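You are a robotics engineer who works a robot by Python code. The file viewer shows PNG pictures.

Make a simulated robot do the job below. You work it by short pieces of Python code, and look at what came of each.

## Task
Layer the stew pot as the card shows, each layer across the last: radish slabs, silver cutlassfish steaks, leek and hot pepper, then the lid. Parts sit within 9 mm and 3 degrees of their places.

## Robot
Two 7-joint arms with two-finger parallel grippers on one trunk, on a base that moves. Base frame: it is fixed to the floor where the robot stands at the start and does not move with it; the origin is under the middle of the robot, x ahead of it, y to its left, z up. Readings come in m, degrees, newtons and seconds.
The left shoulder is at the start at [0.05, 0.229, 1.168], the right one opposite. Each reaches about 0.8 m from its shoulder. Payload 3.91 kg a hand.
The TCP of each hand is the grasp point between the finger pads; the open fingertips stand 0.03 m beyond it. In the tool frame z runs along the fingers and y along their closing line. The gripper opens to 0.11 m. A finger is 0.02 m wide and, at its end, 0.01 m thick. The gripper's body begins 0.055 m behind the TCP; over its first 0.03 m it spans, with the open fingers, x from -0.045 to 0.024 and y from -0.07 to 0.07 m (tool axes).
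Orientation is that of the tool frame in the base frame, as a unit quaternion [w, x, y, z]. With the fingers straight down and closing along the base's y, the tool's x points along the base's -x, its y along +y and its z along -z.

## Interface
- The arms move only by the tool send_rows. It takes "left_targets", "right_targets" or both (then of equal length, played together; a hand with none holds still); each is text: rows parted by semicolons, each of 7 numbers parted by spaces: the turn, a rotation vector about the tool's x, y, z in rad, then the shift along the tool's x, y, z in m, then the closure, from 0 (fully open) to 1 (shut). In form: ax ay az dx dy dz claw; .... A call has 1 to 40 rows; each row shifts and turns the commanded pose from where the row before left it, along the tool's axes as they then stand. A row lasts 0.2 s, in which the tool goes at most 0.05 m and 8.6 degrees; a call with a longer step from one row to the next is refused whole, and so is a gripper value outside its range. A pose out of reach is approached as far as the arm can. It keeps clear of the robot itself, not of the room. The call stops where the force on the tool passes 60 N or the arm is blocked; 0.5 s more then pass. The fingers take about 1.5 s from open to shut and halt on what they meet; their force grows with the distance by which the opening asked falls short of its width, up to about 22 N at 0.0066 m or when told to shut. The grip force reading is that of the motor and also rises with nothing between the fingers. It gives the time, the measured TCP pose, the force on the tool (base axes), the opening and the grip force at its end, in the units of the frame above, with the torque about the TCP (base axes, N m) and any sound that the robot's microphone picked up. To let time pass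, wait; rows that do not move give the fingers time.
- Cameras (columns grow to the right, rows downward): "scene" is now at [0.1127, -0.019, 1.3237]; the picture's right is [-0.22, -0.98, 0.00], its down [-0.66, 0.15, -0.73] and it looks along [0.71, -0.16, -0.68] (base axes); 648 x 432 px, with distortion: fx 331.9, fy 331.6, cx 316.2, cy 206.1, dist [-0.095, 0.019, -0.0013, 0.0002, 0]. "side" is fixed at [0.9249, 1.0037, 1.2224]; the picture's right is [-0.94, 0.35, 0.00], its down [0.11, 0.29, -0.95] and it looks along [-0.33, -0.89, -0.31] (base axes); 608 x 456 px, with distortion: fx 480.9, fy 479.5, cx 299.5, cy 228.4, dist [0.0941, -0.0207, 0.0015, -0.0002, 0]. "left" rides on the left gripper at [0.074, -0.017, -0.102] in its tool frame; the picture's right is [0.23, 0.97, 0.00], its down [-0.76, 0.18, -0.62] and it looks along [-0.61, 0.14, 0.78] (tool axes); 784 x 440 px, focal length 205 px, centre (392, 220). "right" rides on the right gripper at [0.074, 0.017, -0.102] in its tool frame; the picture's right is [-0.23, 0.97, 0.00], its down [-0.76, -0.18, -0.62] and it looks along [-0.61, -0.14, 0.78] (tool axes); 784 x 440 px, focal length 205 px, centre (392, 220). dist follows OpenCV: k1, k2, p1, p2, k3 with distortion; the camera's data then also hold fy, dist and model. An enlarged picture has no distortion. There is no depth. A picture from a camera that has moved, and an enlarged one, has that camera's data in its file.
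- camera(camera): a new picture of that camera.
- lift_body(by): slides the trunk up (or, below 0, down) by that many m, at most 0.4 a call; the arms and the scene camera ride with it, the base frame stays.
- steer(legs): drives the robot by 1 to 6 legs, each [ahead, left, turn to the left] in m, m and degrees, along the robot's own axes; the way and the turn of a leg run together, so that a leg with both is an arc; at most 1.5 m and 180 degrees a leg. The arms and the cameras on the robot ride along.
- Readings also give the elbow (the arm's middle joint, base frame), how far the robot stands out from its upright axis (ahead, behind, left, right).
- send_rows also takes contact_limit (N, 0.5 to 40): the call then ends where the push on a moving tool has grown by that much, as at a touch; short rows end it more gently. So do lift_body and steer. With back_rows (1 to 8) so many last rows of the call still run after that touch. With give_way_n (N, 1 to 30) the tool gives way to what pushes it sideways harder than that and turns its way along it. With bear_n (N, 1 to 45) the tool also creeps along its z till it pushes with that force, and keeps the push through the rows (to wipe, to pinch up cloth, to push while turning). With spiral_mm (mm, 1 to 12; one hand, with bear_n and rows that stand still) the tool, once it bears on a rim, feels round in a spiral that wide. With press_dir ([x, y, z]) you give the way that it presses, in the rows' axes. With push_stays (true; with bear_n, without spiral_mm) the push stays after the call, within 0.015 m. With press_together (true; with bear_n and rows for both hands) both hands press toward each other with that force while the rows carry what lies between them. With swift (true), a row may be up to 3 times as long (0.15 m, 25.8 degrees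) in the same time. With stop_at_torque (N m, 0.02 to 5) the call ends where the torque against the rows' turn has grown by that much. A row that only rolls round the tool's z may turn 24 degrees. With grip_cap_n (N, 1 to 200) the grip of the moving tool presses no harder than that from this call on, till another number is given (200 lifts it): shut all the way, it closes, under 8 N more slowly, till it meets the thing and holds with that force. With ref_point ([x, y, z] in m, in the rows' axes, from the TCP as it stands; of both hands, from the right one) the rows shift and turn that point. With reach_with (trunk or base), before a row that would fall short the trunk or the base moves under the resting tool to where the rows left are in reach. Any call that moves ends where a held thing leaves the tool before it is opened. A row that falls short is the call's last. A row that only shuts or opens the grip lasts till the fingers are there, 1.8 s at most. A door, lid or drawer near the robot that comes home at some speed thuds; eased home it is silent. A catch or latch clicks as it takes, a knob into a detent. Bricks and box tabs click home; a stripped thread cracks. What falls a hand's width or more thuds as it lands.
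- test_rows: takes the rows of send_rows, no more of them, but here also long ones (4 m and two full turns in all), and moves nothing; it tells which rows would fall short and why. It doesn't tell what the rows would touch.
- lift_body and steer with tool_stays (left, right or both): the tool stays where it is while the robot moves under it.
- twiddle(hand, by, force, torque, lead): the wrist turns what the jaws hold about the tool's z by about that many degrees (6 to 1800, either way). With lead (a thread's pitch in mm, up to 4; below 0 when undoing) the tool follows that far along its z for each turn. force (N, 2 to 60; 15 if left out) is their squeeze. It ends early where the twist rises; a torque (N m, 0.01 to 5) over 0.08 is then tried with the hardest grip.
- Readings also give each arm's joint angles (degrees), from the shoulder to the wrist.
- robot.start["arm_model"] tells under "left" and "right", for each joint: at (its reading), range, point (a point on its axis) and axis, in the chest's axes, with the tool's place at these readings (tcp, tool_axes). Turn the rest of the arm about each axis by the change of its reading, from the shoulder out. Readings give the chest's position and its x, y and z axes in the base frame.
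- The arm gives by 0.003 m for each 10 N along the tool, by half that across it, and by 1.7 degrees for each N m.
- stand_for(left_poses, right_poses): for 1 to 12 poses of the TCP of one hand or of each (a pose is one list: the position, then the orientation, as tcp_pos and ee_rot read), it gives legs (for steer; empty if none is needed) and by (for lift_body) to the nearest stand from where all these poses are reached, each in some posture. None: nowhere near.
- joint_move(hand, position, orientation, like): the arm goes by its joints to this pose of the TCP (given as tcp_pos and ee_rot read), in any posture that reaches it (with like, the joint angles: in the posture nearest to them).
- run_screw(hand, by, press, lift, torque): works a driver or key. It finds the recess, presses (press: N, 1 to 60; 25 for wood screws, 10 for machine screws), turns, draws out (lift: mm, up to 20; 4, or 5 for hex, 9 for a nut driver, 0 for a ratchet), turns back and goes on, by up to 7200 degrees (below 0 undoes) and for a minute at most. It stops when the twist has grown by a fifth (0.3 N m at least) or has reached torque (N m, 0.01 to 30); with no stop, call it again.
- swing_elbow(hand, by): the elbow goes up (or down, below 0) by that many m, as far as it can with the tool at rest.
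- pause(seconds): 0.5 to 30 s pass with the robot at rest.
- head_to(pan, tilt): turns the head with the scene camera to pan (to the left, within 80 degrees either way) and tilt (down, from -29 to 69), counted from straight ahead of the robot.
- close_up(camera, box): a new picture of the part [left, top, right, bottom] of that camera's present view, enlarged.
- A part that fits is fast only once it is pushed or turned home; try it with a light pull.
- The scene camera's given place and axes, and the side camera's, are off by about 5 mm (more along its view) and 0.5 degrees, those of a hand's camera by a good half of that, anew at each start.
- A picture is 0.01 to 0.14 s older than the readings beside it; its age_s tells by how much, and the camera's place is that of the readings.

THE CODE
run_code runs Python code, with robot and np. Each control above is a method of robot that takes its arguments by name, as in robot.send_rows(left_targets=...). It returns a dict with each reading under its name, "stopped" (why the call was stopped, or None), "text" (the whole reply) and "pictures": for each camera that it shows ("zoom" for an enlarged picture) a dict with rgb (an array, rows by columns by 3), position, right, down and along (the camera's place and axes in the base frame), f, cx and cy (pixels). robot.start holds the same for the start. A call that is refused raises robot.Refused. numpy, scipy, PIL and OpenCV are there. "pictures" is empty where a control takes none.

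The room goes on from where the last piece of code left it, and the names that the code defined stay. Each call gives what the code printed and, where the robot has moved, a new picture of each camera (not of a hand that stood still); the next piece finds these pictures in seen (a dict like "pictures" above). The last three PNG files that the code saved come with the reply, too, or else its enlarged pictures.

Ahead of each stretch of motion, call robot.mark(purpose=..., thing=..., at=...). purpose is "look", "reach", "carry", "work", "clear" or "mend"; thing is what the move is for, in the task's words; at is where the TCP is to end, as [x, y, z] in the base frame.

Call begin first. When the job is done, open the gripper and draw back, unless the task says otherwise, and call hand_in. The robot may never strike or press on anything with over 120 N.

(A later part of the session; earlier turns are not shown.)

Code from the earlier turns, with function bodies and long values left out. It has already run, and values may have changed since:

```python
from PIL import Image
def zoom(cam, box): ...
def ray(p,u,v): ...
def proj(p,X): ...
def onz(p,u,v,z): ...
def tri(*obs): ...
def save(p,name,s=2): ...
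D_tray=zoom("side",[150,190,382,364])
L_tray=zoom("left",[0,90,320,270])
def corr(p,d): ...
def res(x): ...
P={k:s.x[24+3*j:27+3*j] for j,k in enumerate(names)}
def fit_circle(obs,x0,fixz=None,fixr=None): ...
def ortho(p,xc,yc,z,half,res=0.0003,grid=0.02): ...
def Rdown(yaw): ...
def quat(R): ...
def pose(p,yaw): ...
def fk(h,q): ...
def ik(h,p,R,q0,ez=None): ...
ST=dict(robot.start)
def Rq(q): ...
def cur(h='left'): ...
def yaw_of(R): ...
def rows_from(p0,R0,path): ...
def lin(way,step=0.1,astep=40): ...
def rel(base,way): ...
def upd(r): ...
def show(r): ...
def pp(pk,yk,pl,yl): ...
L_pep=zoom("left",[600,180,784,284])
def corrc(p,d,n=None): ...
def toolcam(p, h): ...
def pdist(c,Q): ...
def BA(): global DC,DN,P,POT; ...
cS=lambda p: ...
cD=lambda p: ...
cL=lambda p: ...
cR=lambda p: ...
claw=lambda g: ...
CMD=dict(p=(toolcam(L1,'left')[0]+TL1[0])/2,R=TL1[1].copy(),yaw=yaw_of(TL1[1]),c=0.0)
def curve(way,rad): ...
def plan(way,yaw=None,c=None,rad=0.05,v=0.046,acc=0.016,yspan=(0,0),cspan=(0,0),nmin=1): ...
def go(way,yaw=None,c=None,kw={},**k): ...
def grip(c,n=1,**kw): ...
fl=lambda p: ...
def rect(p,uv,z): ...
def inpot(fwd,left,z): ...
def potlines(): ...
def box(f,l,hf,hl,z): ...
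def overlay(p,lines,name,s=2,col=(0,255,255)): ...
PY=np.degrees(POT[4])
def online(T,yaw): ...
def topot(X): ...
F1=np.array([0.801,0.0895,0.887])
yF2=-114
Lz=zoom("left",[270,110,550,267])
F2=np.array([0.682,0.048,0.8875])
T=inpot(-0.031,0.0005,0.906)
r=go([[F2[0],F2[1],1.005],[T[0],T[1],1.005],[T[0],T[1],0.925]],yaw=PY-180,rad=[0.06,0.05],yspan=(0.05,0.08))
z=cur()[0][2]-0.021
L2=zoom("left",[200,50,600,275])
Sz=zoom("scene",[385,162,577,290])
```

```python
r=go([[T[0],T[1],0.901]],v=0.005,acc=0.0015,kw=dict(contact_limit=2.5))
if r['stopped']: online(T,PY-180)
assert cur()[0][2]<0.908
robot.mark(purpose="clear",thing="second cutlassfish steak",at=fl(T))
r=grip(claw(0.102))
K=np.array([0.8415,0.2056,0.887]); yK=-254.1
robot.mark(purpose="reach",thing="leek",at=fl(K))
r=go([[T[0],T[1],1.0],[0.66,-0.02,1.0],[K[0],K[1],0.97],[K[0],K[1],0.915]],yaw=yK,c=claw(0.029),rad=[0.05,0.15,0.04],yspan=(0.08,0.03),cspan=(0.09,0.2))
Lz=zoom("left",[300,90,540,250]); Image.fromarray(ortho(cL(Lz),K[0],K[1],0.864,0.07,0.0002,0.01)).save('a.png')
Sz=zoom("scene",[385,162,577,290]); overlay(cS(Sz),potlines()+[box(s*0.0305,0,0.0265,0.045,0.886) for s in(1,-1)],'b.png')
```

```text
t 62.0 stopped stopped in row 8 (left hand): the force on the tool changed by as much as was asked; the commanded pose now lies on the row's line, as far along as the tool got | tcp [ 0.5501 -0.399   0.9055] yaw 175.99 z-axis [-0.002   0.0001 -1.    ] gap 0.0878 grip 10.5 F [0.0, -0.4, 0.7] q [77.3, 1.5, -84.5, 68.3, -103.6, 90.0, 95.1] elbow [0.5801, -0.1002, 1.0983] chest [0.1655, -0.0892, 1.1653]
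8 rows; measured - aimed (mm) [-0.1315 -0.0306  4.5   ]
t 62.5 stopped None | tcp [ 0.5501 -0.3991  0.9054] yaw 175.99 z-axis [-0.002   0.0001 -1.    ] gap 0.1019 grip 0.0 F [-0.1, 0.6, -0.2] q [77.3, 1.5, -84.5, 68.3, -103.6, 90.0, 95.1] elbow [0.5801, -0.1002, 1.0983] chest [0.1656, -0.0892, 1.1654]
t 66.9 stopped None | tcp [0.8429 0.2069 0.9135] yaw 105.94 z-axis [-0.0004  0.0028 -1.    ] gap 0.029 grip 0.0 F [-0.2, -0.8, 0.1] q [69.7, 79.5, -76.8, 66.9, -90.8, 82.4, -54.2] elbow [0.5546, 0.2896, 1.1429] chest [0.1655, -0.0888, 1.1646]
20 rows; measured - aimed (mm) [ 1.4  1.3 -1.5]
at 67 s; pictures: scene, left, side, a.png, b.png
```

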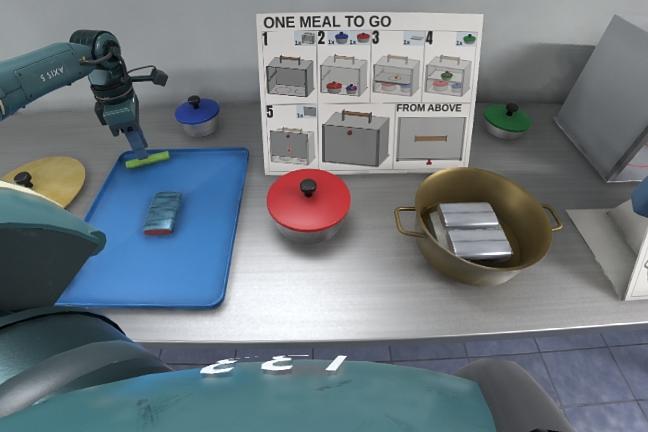

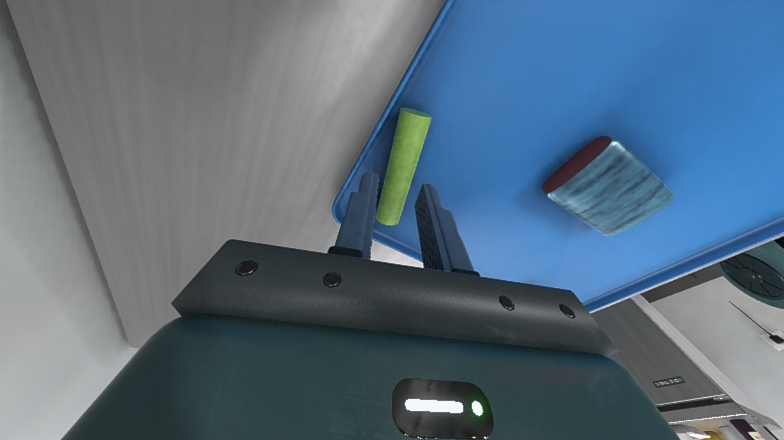

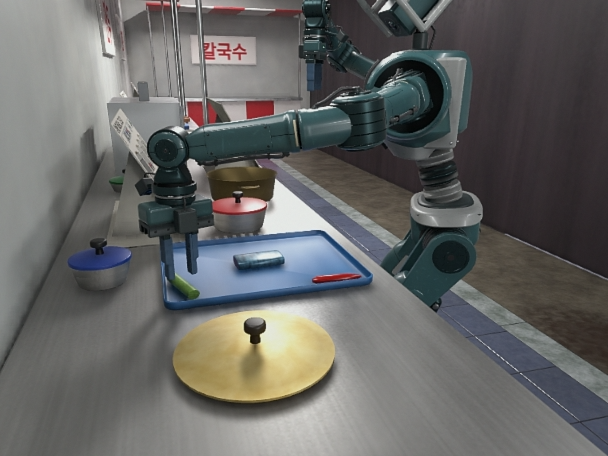

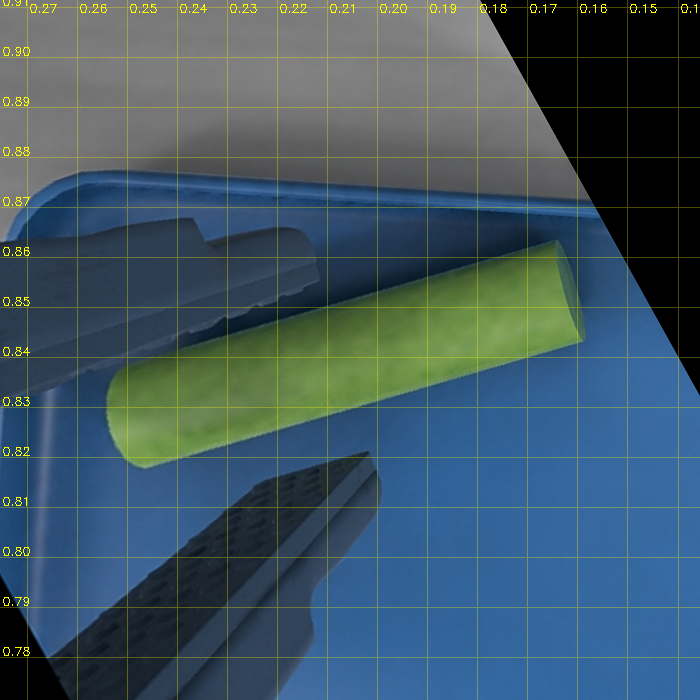

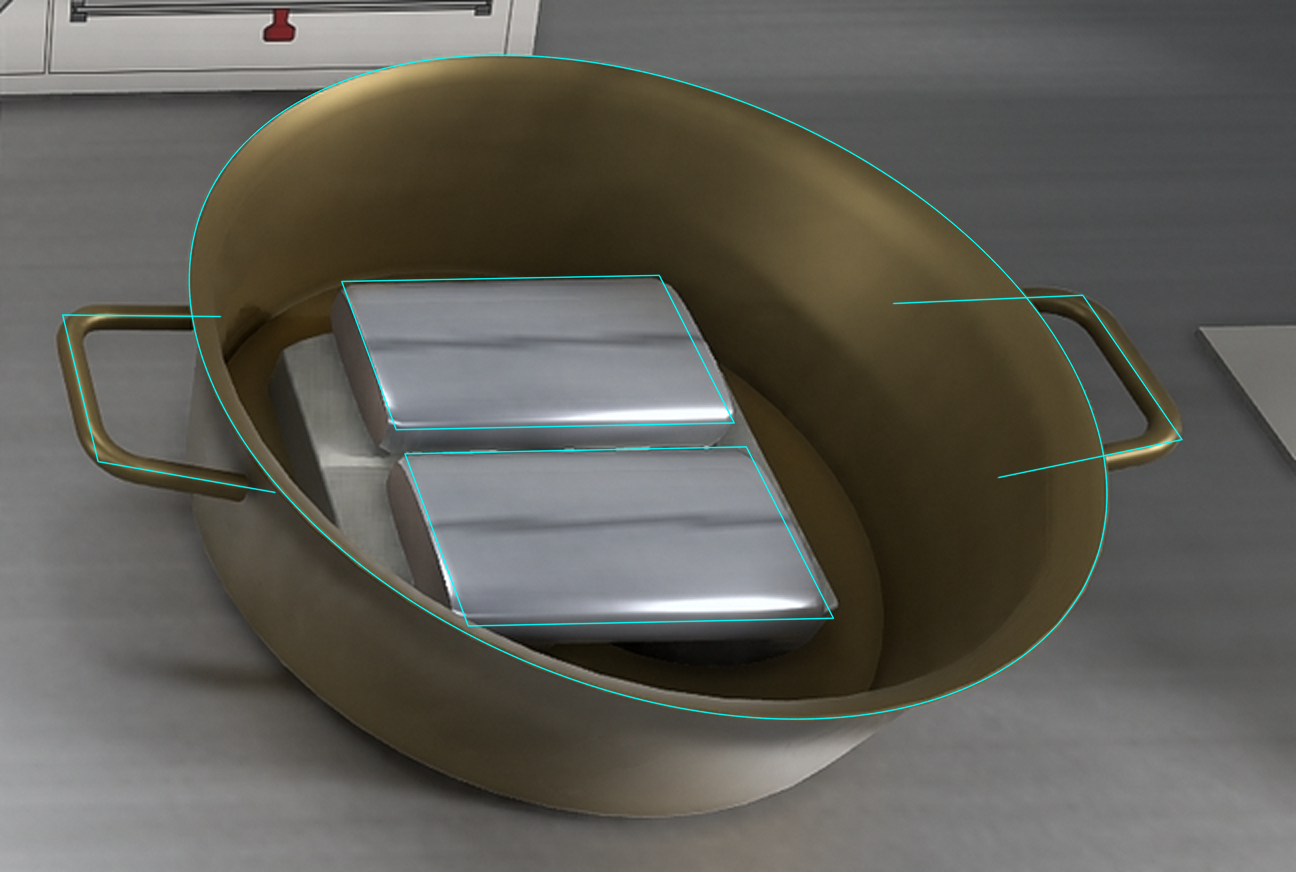

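```python
print(toolcam(Lz,'left')[0])
K=np.array([0.840,0.2047,0.888])
r=go([K],v=0.005,acc=0.005,kw=dict(contact_limit=4))
assert r['stopped'] is None
r=grip(1.0,grip_cap_n=10)
assert 0.016<ST['left_finger_gap']<0.023
T=inpot(0.0,0.0225,0.923)
robot.mark(purpose="carry",thing="leek",at=fl(T))
r=go([[K[0],K[1],0.985],[0.68,-0.03,1.005],[T[0],T[1],1.005],[T[0],T[1],0.935]],yaw=PY-180,rad=[0.07,0.15,0.045],yspan=(0.05,0.08))
def rod(l,z,h=0.045): return np.array([inpot(h,l,z),inpot(-h,l,z)])
z=cur()[0][2]-0.0232
L2=zoom("left",[260,90,560,258]); overlay(cL(L2),[box(0,0.022,0.045,0.01,z)]+[box(s*0.0305,0,0.0265,0.045,0.886) for s in(1,-1)],'a.png')
Sz=zoom("scene",[385,162,577,290]); overlay(cS(Sz),potlines()+[rod(0.022,z)],'b.png')
```

```text
[0.8415 0.2073 0.9141]
t 68.5 stopped None | tcp [0.8388 0.2036 0.8855] yaw 105.94 z-axis [-0.0004  0.0028 -1.    ] gap 0.029 grip 0.0 F [0.2, -0.2, -0.9] q [66.5, 78.8, -77.8, 66.5, -89.9, 78.3, -53.9] elbow [0.558, 0.286, 1.1359] chest [0.1655, -0.0888, 1.1646]
6 rows; measured - aimed (mm) [-1.2 -1.1 -2.5]
t 69.6 stopped None | tcp [0.8392 0.2037 0.8855] yaw 105.94 z-axis [-0.0004  0.0028 -1.    ] gap 0.0201 grip 11.1 F [0.1, -0.1, -0.1] q [66.6, 78.7, -77.7, 66.4, -89.9, 78.3, -54.0] elbow [0.558, 0.286, 1.1359] chest [0.1655, -0.0888, 1.1646]
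t 74.0 stopped None | tcp [ 0.5836 -0.3811  0.9331] yaw 176.22 z-axis [ 0.002  -0.0001 -1.    ] gap 0.0197 grip 10.2 F [-0.3, 0.2, 0.9] q [79.5, 6.1, -81.8, 70.3, -102.4, 93.0, 92.1] elbow [0.5966, -0.0801, 1.1113] chest [0.1656, -0.0895, 1.1661]
20 rows; measured - aimed (mm) [ 0.9766 -2.0244 -1.9   ]
at 74 s; pictures: scene, left, side, a.png, b.png
```

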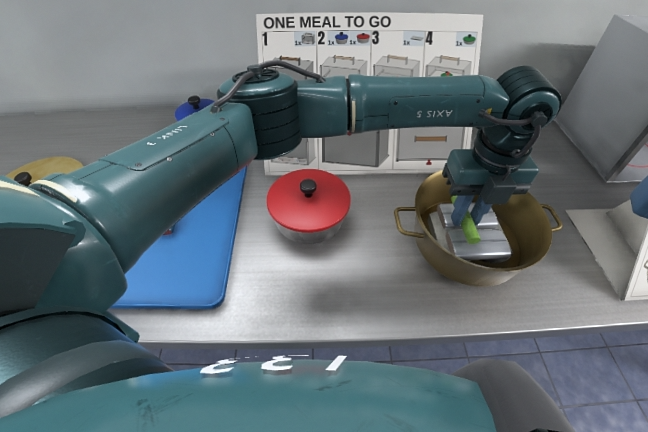

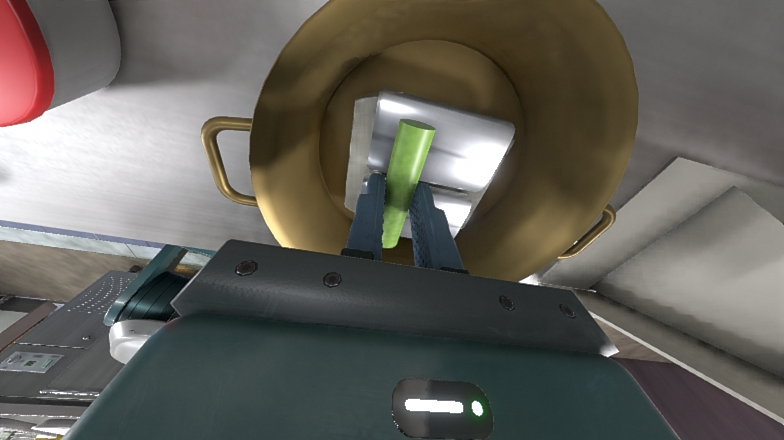

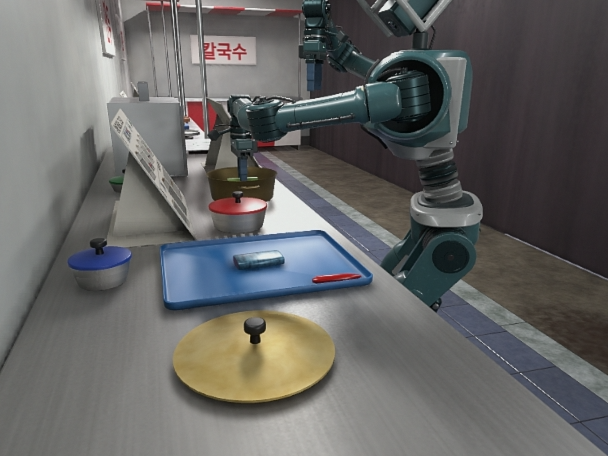

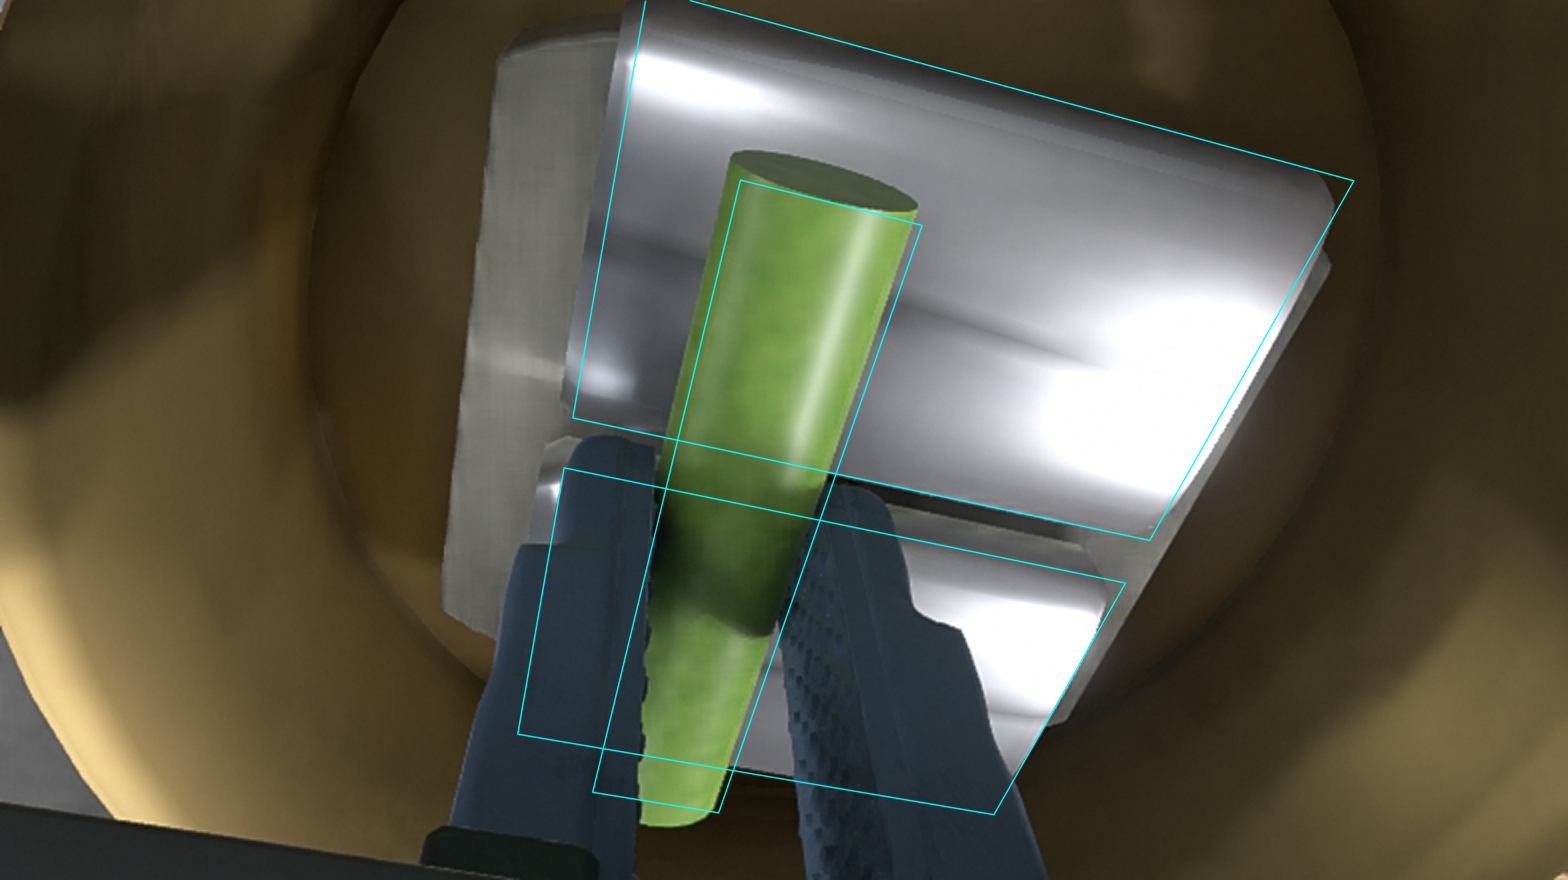

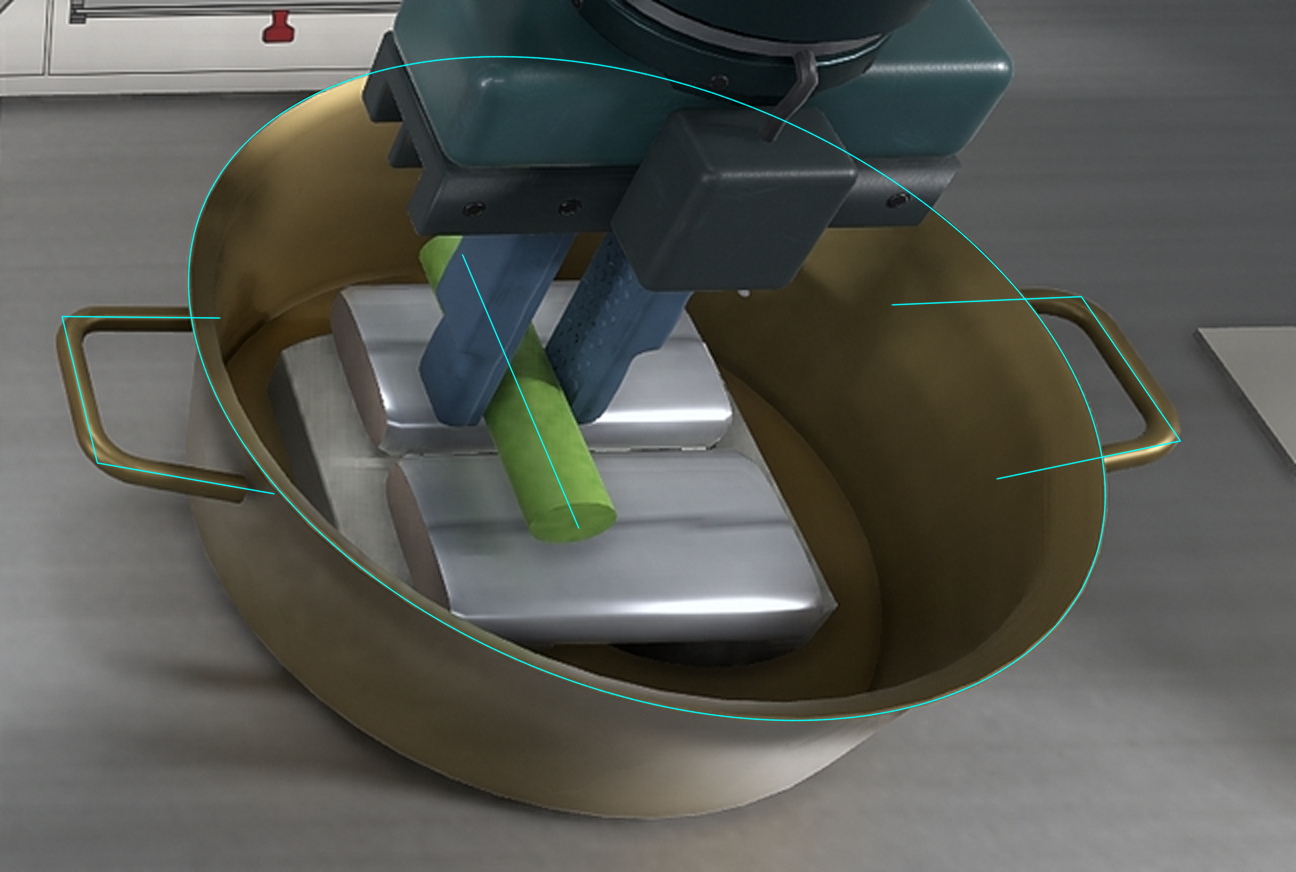

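```python
T=inpot(-0.0015,0.0222,0.921)
robot.mark(purpose="carry",thing="leek",at=fl(T))
r=go([[T[0],T[1],0.929],[T[0],T[1],0.917]],rad=0.003,v=0.0025,acc=0.0015,kw=dict(contact_limit=2.2))
if r['stopped']: online(T,PY-180)
assert cur()[0][2]<0.925
robot.mark(purpose="clear",thing="leek",at=fl(T))
r=robot.send_rows(left_targets=';'.join('0 0 0 0 0 0 %.4f'%claw(g) for g in(0.019,0.019,0.0225,0.026,0.026))); show(r); CMD['c']=claw(0.026)
stem,e=tri((cL(L_pep),531,133),(cD(D_tray),848/2,475/2),(cL(L_tray),1167/2,566/2)); print('stem',stem,e)
Pp=(stem+P['pep_tip'])/2; d=stem-P['pep_tip']; yP=np.degrees(np.arctan2(d[1],d[0])); print(Pp,yP,np.linalg.norm(d))
assert np.linalg.norm(Pp[:2]-[0.575,0.271])<0.005
robot.mark(purpose="reach",thing="hot pepper",at=fl([Pp[0],Pp[1],0.886]))
r=go([[T[0],T[1],1.0],[0.61,-0.05,1.0],[Pp[0],Pp[1]-0.002,0.97],[Pp[0],Pp[1]-0.002,0.912]],yaw=yP-180,c=claw(0.022),rad=[0.045,0.15,0.04],yspan=(0.08,0.03),cspan=(0.15,0.5),acc=0.012)
Lz=zoom("left",[300,90,540,250]); Image.fromarray(ortho(cL(Lz),Pp[0],Pp[1],0.861,0.06,0.00015,0.01)).save('a.png')
Sz=zoom("scene",[385,162,577,290]); overlay(cS(Sz),potlines()+[rod(0.022,0.899)],'b.png')
print(toolcam(Lz,'left')[0])
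```

```text
t 76.0 stopped stopped in row 8 (left hand): the force on the tool changed by as much as was asked; the commanded pose now lies on the row's line, as far along as the tool got | tcp [ 0.5825 -0.3789  0.9221] yaw 176.10 z-axis [-0.0001 -0.002  -1.    ] gap 0.0197 grip 10.1 F [-0.2, 0.4, 0.1] q [78.5, 6.2, -82.3, 70.4, -103.0, 92.0, 92.2] elbow [0.5936, -0.0764, 1.1071] chest [0.1656, -0.0894, 1.1661]
9 rows; measured - aimed (mm) [1.3932 0.3753 5.1   ]
t 77.6 stopped None | tcp [ 0.5825 -0.3789  0.922 ] yaw 176.10 z-axis [-0.0001 -0.002  -1.    ] gap 0.0263 grip 0.0 F [0.5, -1.1, 0.2] q [78.5, 6.2, -82.3, 70.4, -103.0, 92.0, 92.1] elbow [0.5936, -0.0764, 1.1071] chest [0.1656, -0.0895, 1.1661]
stem [0.6216 0.2648 0.8617] [0.0008568691448292352, 0.00035009782992261957, 0.0008369936869212454]
[0.5757 0.27   0.8611] -6.459294780870567 0.09234080977781783
t 82.0 stopped None | tcp [0.5762 0.2689 0.9114] yaw 173.69 z-axis [ 0.0018 -0.0041 -1.    ] gap 0.023 grip 0.0 F [-1.0, -0.4, 0.0] q [72.5, 129.3, -96.5, 124.8, -92.1, 67.0, 21.8] elbow [0.324, 0.3829, 1.2206] chest [0.1657, -0.0894, 1.1664]
20 rows; measured - aimed (mm) [ 0.4676  0.8627 -0.6   ]
[0.5765 0.2679 0.9118]
at 82 s; pictures: scene, left, side, a.png, b.png
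```

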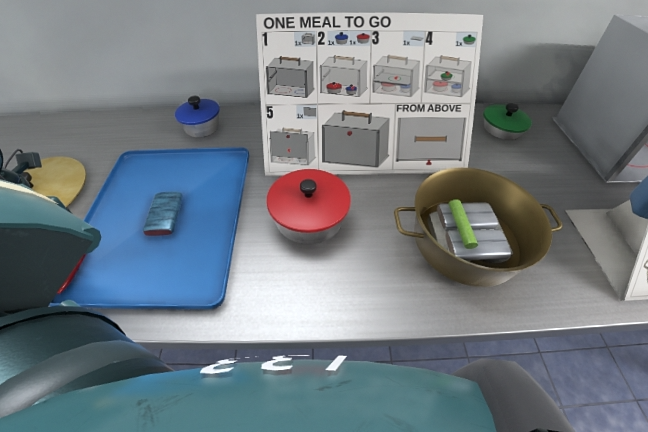

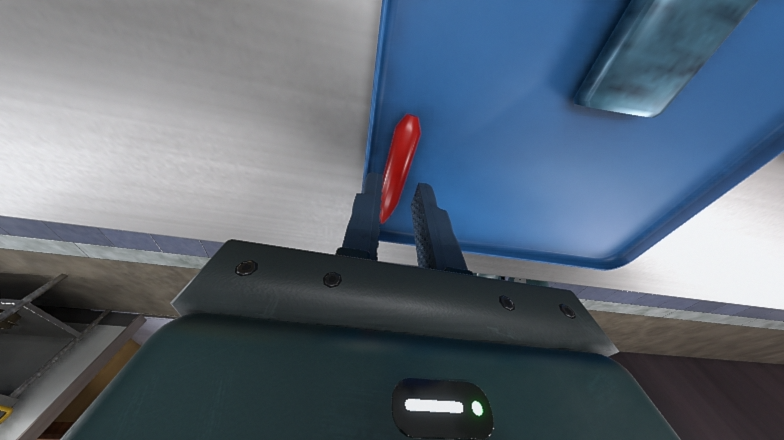

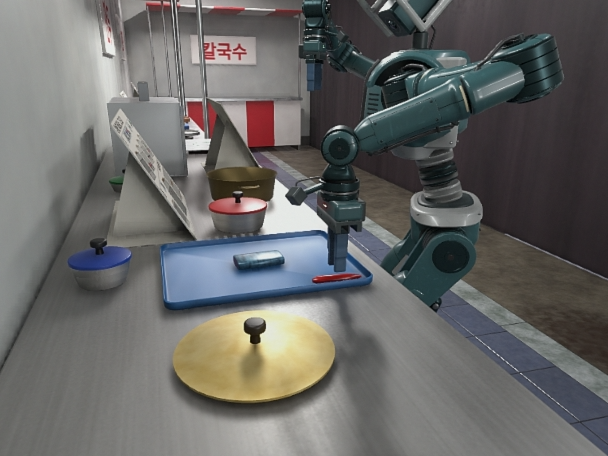

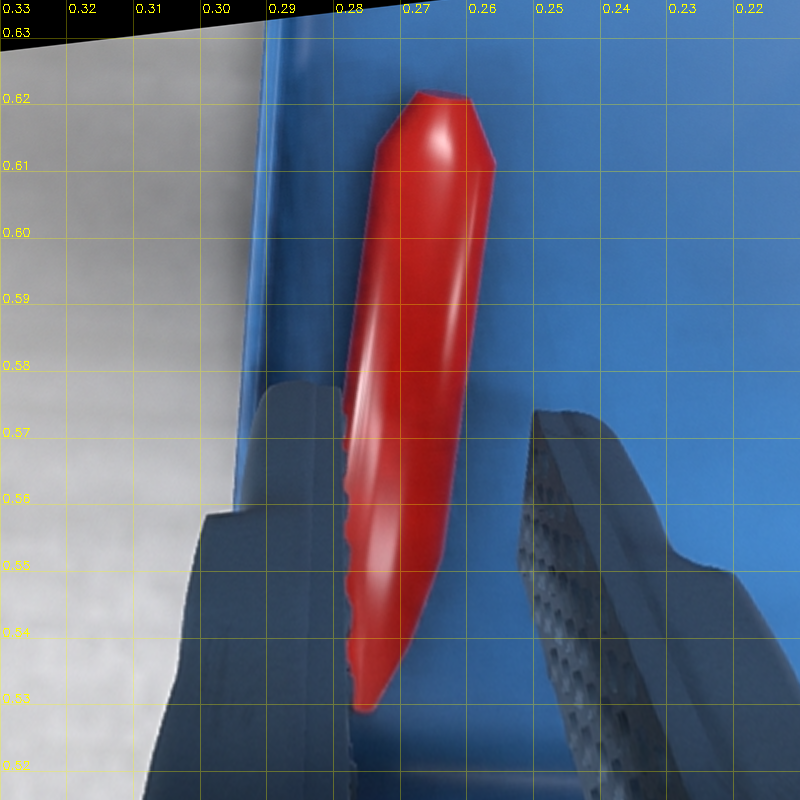

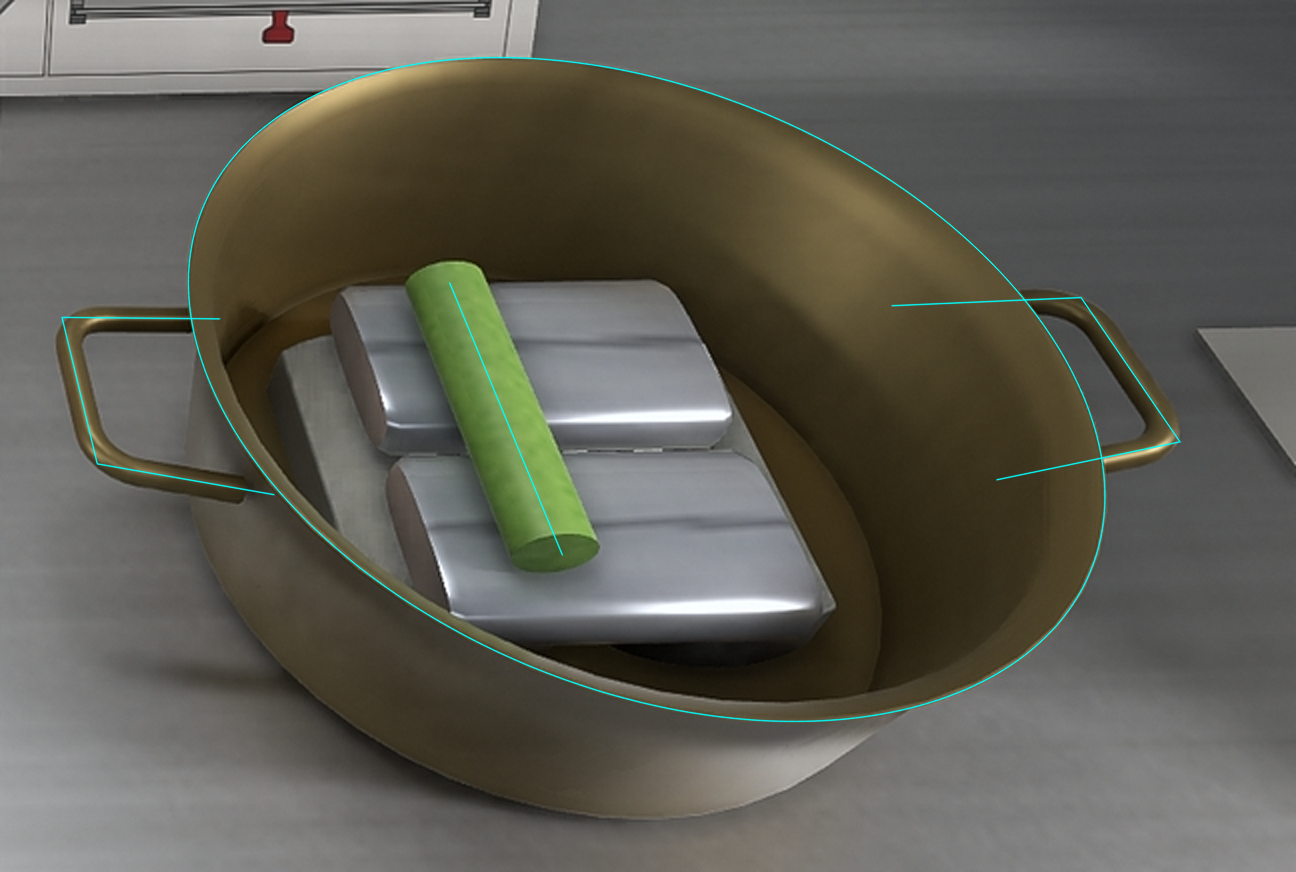

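```python
Pp=np.array([0.5757,0.2686,0.8865])
r=go([[Pp[0],Pp[1],0.903],Pp],yaw=-187.3,yspan=(0,0.015),rad=0.003,v=0.005,acc=0.005,kw=dict(contact_limit=3))
if r['stopped'] is None:
    r=grip(1.0,grip_cap_n=10)
Lz=zoom("left",[300,100,540,260]); save(Lz,'a.png',1)
T=inpot(-0.0005,-0.022,0.921)
path,_,_=plan([[Pp[0],Pp[1],0.99],[0.63,-0.05,1.005],[T[0],T[1],1.005],[T[0],T[1],0.945]],yaw=PY-360,rad=[0.06,0.15,0.04],yspan=(0.045,0.06))
print(len(path),robot.test_rows(left_targets=rows_from(CMD['p'],CMD['R'],path+[(T,Rdown(PY),1.0)]))['text'])
```

```text
t 83.7 stopped stopped in row 6 (left hand): the force on the tool changed by as much as was asked; the commanded pose now lies on the row's line, as far along as the tool got | tcp [0.5772 0.2688 0.8952] yaw 172.55 z-axis [-0.0001 -0.002  -1.    ] gap 0.023 grip 0.0 F [0.4, -0.8, 0.6] q [72.1, 127.9, -99.5, 123.8, -94.0, 64.1, 21.4] elbow [0.3293, 0.383, 1.2166] chest [0.1648, -0.09, 1.1659]
6 rows; measured - aimed (mm) [1.5 0.2 8.7]
27 every row is in reach
at 84 s; pictures: scene, left, side, a.png
```

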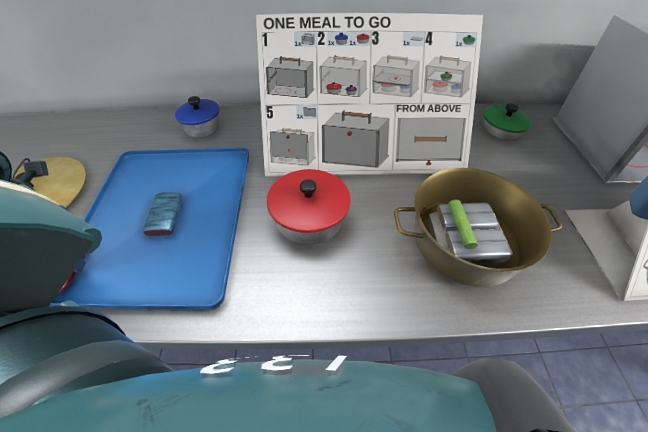

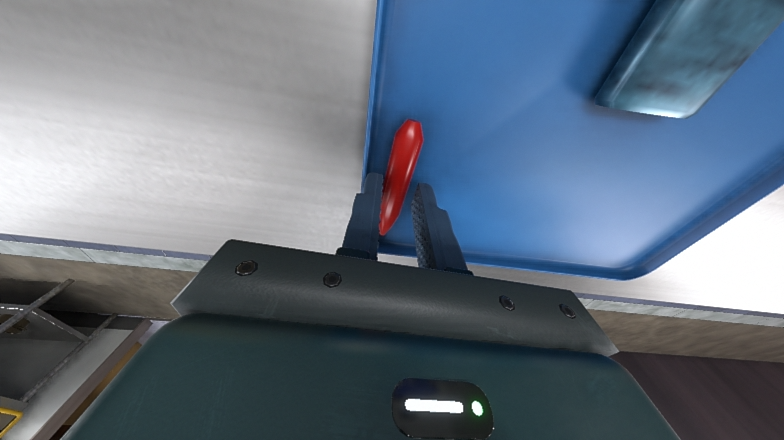

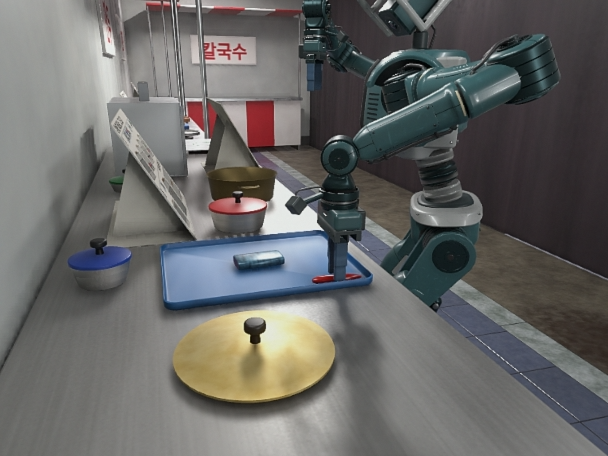

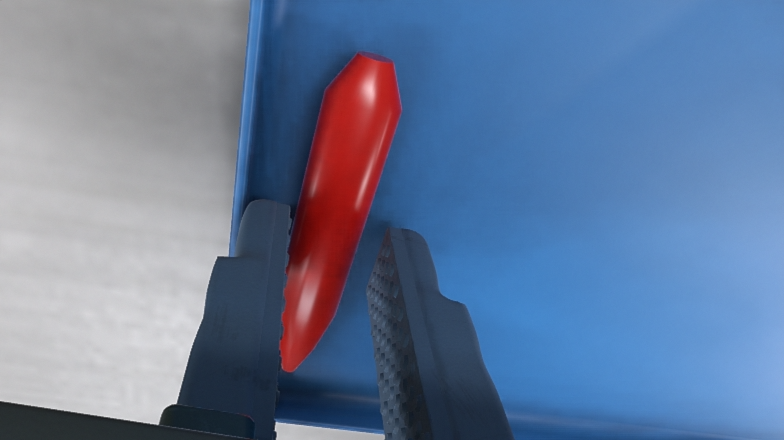

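```python
online(Pp,-187.3)
Lz=zoom("left",[335,145,455,212]); Image.fromarray(ortho(cL(Lz),0.582,0.272,0.8652,0.03,0.00007,0.01)).save('a.png'); print(toolcam(Lz,'left')[0])
```

```text
[0.5757 0.2692 0.8956]
at 84 s; pictures: a.png
```

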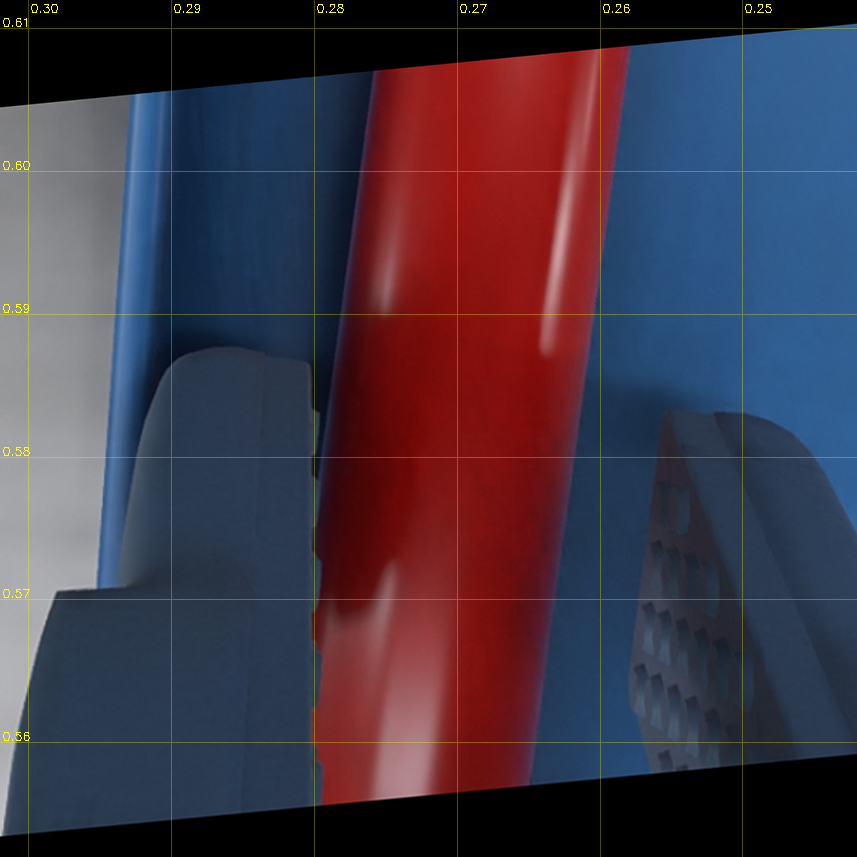

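```python
Pp=np.array([0.5755,0.2667,0.8862])
robot.mark(purpose="reach",thing="hot pepper",at=fl(Pp))
r=go([[Pp[0],Pp[1],0.8958],Pp],yaw=-186.3,yspan=(0,0.009),rad=0.0005,v=0.002,acc=0.004,kw=dict(contact_limit=4))
if r['stopped'] is None:
    r=grip(1.0,grip_cap_n=10)
Lz=zoom("left",[300,100,540,260]); Image.fromarray(ortho(cL(Lz),Pp[0],Pp[1],0.861,0.06,0.00015,0.01)).save('a.png'); print(toolcam(Lz,'left')[0])
```

```text
t 85.1 stopped stopped in row 4 (left hand): the force on the tool changed by as much as was asked; the commanded pose now lies on the row's line, as far along as the tool got | tcp [0.5764 0.2667 0.8937] yaw 173.58 z-axis [-0.0001 -0.002  -1.    ] gap 0.023 grip 0.0 F [0.0, -0.7, -0.1] q [71.9, 127.6, -99.8, 124.0, -94.3, 63.8, 22.9] elbow [0.3312, 0.3851, 1.2191] chest [0.1649, -0.09, 1.1659]
6 rows; measured - aimed (mm) [0.9 0.  7.5]
[0.5745 0.268  0.8939]
at 85 s; pictures: scene, side, a.png
```

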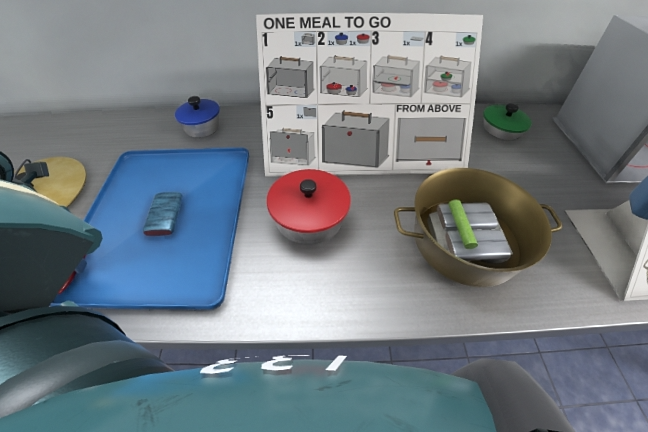

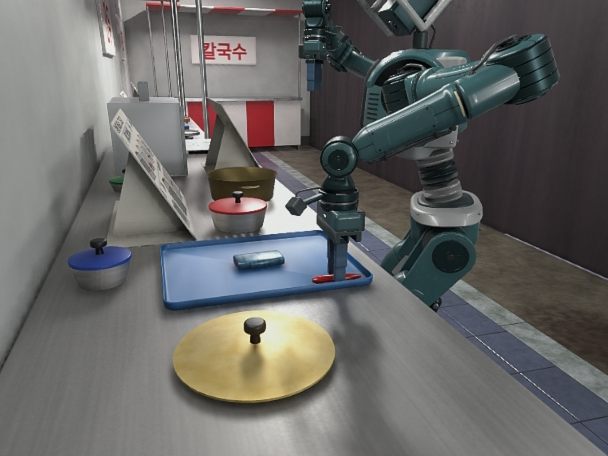

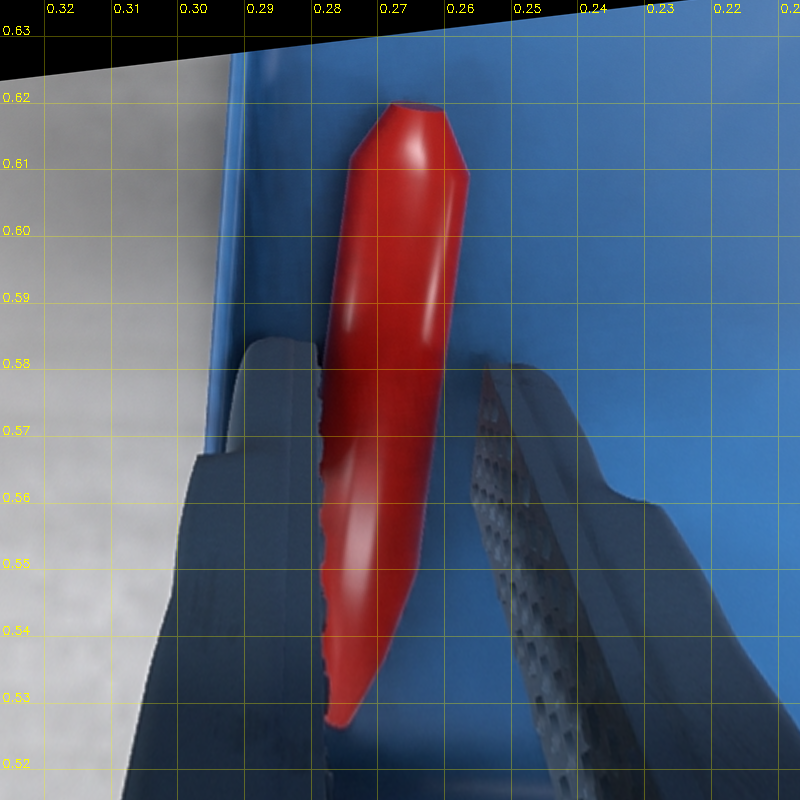

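```python
print(r['text'][:700])
online(Pp,-186.3)
Lz=zoom("left",[335,145,455,212]); Image.fromarray(ortho(cL(Lz),0.58,0.272,0.864,0.03,0.00007,0.01)).save('a.png')
Dz=zoom("side",[300,245,380,305]); save(Dz,'b.png',1)
Sz=zoom("scene",[45,245,135,305]); save(Sz,'c.png',1)
```

```text
t: 85.1
left_tcp_pos: [0.5764, 0.2667, 0.8937]
left_ee_rot: [0.001, 0.998, -0.056, 0.0]
left_contact_force: [0.0, -0.7, -0.1]
left_torque: [-0.01, -0.04, 0.0]
left_finger_gap: 0.023
left_grasp_force: 0.0
left_joint angles: [71.9, 127.6, -99.8, 124.0, -94.3, 63.8, 22.9]
left_elbow: [0.3312, 0.3851, 1.2191]
right_tcp_pos: [0.3532, -0.388, 1.1944]
right_ee_rot: [-0.001, 0.284, 0.959, 0.0]
right_contact_force: [0.6, 0.5, 0.1]
right_torque: [-0.04, 0.01, -0.03]
right_finger_gap: 0.11
right_grasp_force: 0.0
right_joint angles: [111.6, 41.4, -69.8, 116.3, -58.1, 111.7, -95.8]
right_elbow: [0.1688, -0.5915, 1.2647]
left joints allow a turn about the tool's z of: [190.0, -150.0]
trunk travel left (do
at 85 s; pictures: a.png, b.png, c.png
```

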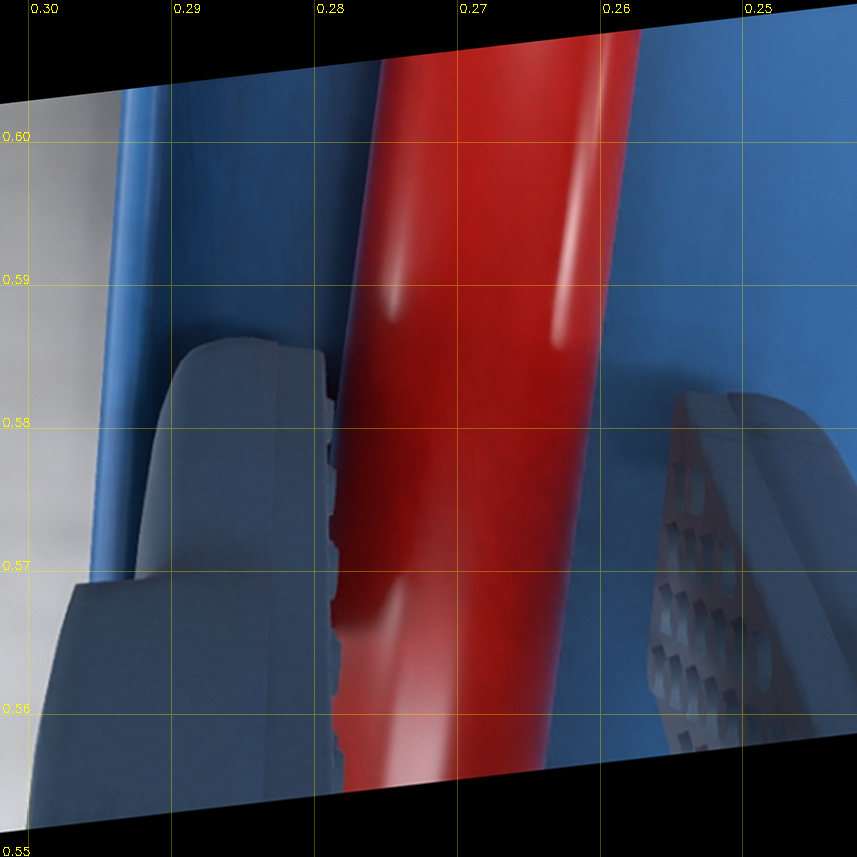

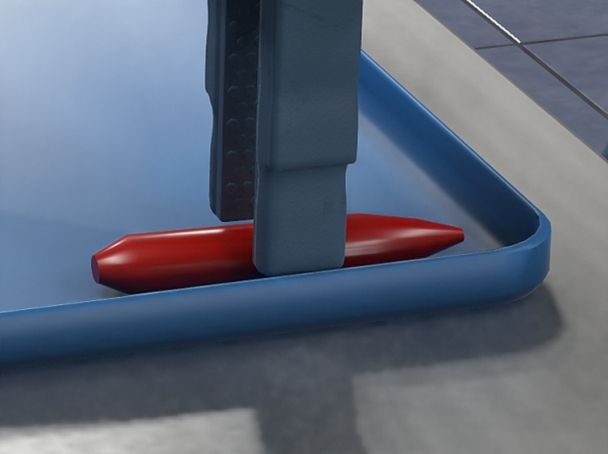

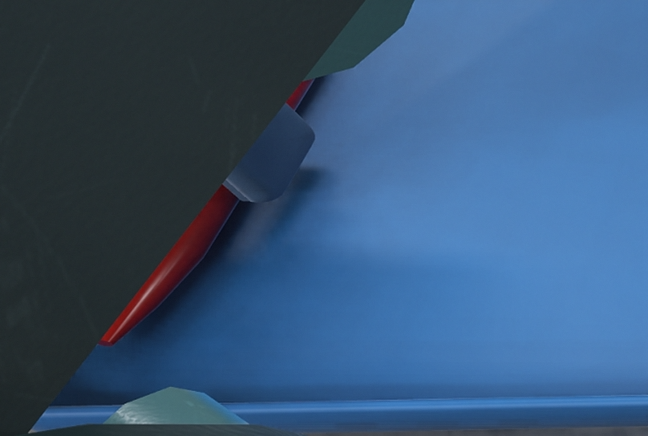

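```python
Pp=np.array([0.5752,0.2625,0.8862])
robot.mark(purpose="reach",thing="hot pepper",at=fl(Pp))
r=go([[Pp[0],Pp[1],0.8942],Pp],rad=0.0005,v=0.002,acc=0.004,kw=dict(contact_limit=4))
if r['stopped'] is None:
    r=grip(1.0,grip_cap_n=10)
Lz=zoom("left",[300,100,540,260]); Image.fromarray(ortho(cL(Lz),Pp[0],Pp[1],0.861,0.06,0.00015,0.01)).save('a.png'); print(toolcam(Lz,'left')[0])
Dz=zoom("side",[300,245,380,305]); save(Dz,'b.png',1)
```

```text
t 86.6 stopped stopped in row 5 (left hand): the force on the tool changed by as much as was asked; the commanded pose now lies on the row's line, as far along as the tool got | tcp [0.5756 0.2635 0.8942] yaw 173.58 z-axis [-0.0001 -0.002  -1.    ] gap 0.0234 grip 0.1 F [0.0, 1.2, 1.2] q [71.7, 127.4, -99.3, 124.6, -94.4, 63.9, 23.8] elbow [0.3347, 0.379, 1.218] chest [0.1648, -0.0901, 1.1658]
7 rows; measured - aimed (mm) [0.4 1.  8. ]
[0.5754 0.2642 0.8944]
at 87 s; pictures: scene, left, side, a.png, b.png
```

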